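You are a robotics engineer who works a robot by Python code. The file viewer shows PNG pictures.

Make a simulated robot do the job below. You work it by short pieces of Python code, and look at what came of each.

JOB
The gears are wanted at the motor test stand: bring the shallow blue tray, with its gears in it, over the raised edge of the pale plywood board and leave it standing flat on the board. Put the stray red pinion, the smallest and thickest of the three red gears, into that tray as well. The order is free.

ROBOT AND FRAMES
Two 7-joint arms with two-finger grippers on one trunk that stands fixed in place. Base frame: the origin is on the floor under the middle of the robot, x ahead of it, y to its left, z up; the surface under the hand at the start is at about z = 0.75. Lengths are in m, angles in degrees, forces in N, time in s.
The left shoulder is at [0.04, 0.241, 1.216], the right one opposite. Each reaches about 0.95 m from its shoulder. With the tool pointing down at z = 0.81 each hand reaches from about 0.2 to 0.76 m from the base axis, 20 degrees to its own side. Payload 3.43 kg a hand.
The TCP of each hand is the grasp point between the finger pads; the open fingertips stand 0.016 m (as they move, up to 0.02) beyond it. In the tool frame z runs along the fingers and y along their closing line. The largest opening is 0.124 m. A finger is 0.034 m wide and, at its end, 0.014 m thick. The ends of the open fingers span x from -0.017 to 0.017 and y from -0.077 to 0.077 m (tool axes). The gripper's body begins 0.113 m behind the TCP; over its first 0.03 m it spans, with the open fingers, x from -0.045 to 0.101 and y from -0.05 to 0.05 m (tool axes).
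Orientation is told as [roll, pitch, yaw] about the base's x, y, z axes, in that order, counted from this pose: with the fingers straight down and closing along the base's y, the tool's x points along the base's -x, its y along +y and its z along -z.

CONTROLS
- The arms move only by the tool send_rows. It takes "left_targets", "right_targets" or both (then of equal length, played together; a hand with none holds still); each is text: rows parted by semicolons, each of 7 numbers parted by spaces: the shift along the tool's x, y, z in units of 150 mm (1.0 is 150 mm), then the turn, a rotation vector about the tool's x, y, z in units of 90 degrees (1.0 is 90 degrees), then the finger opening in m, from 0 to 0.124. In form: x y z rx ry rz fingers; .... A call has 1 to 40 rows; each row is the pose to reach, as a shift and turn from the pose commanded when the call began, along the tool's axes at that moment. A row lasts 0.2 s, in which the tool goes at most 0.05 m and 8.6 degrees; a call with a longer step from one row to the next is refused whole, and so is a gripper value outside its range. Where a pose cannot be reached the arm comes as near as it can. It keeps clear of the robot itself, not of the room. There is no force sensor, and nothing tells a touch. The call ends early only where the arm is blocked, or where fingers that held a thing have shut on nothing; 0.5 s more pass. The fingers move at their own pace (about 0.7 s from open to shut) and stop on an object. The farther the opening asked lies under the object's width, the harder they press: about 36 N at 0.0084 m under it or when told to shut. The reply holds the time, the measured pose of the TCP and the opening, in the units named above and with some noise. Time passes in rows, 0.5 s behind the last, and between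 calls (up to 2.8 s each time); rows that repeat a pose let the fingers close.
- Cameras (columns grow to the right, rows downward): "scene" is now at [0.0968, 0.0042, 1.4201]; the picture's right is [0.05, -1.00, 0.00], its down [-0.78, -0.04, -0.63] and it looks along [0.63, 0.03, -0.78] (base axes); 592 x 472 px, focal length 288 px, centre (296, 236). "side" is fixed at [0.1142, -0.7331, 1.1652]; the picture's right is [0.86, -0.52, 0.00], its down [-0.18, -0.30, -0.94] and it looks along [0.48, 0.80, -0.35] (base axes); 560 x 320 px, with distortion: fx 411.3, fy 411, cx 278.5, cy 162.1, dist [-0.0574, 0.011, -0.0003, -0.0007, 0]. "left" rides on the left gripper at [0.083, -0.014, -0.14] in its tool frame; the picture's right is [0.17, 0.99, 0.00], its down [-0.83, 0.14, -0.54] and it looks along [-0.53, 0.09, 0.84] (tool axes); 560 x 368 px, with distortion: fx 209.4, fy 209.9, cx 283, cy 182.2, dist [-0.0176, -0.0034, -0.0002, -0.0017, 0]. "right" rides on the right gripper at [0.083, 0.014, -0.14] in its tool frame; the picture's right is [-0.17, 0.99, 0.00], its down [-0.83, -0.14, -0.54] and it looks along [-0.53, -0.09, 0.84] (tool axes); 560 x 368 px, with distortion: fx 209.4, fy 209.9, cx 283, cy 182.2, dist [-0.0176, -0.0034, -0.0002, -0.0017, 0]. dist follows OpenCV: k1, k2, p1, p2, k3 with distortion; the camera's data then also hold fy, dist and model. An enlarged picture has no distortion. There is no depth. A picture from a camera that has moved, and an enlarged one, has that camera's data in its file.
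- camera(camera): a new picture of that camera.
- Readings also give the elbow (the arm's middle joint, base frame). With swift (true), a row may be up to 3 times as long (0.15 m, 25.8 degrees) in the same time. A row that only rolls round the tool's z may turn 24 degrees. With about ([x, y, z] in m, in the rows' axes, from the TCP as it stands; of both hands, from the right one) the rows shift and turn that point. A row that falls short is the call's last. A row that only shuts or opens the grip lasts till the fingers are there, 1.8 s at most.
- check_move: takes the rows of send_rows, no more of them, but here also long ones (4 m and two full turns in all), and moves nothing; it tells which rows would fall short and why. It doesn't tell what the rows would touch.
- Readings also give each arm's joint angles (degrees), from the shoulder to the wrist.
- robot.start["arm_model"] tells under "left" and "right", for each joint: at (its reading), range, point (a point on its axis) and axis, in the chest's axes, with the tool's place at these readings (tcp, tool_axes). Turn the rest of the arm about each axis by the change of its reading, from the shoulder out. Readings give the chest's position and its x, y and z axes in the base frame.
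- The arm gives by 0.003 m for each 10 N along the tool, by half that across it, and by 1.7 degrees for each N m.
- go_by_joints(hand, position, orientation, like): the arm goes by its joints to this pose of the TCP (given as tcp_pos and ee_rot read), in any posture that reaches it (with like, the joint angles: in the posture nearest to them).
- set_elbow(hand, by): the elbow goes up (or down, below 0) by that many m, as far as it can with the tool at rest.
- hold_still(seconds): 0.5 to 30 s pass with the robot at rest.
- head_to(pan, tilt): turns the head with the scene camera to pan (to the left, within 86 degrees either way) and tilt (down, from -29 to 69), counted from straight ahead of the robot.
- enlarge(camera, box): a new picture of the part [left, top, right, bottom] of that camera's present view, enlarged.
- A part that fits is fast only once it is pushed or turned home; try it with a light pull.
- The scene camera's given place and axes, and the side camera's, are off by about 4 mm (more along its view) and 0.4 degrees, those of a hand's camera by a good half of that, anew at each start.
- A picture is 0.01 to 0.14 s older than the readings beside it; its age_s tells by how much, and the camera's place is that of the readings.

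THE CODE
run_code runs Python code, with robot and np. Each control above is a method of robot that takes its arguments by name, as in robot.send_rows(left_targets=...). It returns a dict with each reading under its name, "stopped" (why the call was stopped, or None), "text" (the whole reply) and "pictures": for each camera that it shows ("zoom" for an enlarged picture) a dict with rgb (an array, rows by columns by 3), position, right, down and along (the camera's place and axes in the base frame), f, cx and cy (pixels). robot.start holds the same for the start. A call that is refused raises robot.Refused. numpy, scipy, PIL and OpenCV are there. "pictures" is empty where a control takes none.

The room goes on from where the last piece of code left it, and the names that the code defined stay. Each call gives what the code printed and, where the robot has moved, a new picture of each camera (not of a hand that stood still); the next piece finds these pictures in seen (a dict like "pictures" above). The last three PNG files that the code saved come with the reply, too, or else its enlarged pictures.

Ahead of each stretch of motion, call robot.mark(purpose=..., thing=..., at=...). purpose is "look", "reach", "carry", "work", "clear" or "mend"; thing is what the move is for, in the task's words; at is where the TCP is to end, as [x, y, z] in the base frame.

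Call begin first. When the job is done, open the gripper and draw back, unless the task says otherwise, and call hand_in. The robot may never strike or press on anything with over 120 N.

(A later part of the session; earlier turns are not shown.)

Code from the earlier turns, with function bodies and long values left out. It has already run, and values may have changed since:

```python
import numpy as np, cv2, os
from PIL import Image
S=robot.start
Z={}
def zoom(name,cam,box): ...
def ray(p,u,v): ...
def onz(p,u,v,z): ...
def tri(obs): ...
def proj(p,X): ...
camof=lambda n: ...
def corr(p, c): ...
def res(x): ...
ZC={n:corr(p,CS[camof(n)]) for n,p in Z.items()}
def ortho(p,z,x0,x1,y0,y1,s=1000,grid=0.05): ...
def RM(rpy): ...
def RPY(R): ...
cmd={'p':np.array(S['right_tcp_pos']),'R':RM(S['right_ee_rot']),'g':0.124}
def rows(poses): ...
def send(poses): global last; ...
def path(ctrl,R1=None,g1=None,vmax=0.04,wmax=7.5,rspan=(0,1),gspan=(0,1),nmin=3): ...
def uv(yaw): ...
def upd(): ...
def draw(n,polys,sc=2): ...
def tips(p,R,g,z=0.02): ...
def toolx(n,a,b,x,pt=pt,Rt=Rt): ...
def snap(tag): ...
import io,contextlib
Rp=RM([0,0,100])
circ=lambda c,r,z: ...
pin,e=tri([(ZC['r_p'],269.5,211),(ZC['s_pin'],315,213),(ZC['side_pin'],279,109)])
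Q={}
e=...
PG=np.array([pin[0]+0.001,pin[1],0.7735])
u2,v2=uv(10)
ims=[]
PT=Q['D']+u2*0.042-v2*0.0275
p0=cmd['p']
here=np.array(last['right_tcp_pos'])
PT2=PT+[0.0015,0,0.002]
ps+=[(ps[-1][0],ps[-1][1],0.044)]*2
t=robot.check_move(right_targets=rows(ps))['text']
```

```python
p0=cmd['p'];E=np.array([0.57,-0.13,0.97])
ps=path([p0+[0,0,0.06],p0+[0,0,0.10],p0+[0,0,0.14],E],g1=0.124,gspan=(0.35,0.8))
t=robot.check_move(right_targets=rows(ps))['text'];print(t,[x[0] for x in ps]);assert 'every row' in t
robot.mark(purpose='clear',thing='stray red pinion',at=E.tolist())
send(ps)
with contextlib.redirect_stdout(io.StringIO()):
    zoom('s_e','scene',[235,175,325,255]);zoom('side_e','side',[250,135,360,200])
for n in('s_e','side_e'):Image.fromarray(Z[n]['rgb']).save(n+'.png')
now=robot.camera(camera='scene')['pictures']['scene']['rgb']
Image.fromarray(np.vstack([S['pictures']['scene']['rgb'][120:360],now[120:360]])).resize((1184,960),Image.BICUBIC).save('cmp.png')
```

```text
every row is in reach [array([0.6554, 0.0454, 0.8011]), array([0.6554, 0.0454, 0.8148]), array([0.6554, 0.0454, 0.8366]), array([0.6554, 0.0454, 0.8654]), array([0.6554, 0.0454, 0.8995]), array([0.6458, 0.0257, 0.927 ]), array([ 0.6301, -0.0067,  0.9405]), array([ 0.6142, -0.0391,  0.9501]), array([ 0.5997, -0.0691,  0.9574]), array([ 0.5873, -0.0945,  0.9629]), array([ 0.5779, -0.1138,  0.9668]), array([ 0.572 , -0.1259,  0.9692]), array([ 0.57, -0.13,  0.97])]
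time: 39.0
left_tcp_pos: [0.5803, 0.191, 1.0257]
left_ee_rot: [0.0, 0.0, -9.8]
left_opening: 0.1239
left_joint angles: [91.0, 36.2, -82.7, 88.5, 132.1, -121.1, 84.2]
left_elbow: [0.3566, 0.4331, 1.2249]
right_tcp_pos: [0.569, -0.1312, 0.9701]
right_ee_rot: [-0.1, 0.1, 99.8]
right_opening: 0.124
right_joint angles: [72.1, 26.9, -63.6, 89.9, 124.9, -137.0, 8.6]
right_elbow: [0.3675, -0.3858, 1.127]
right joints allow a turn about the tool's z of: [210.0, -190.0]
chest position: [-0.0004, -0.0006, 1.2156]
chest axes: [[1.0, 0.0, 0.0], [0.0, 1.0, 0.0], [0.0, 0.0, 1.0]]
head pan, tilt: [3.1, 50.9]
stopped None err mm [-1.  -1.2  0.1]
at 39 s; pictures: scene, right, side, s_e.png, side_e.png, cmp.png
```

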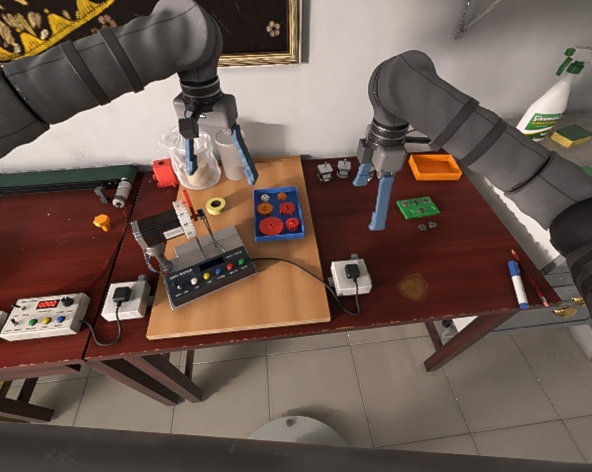

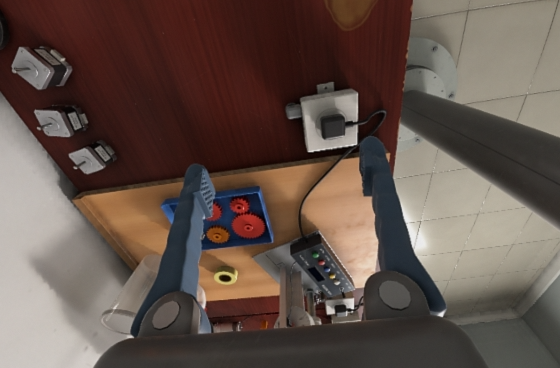

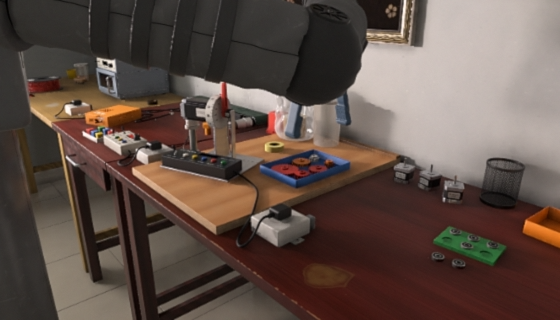

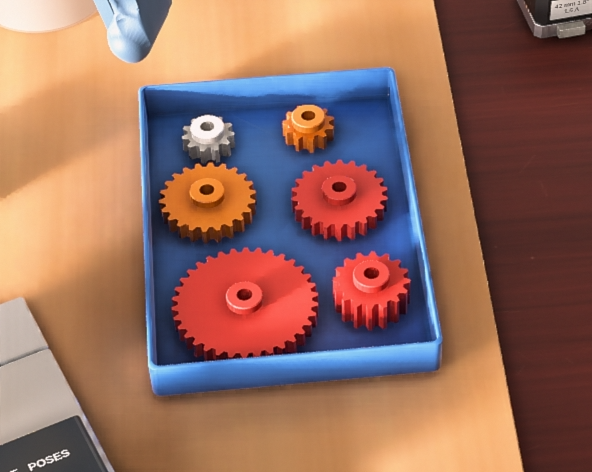

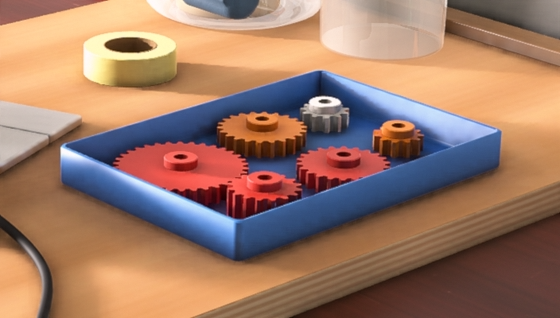

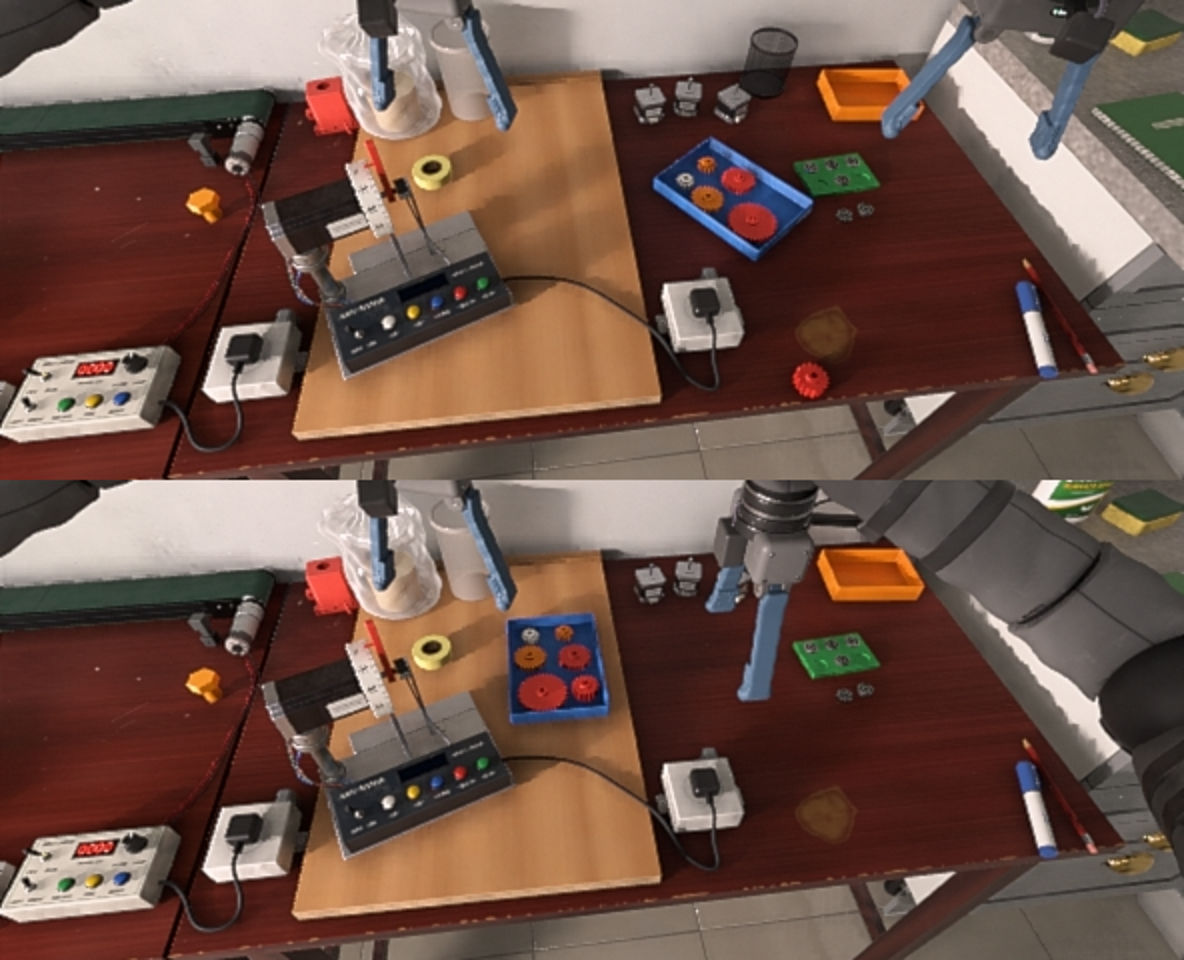

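Request:
hand_in()

```text
Handed in.
```

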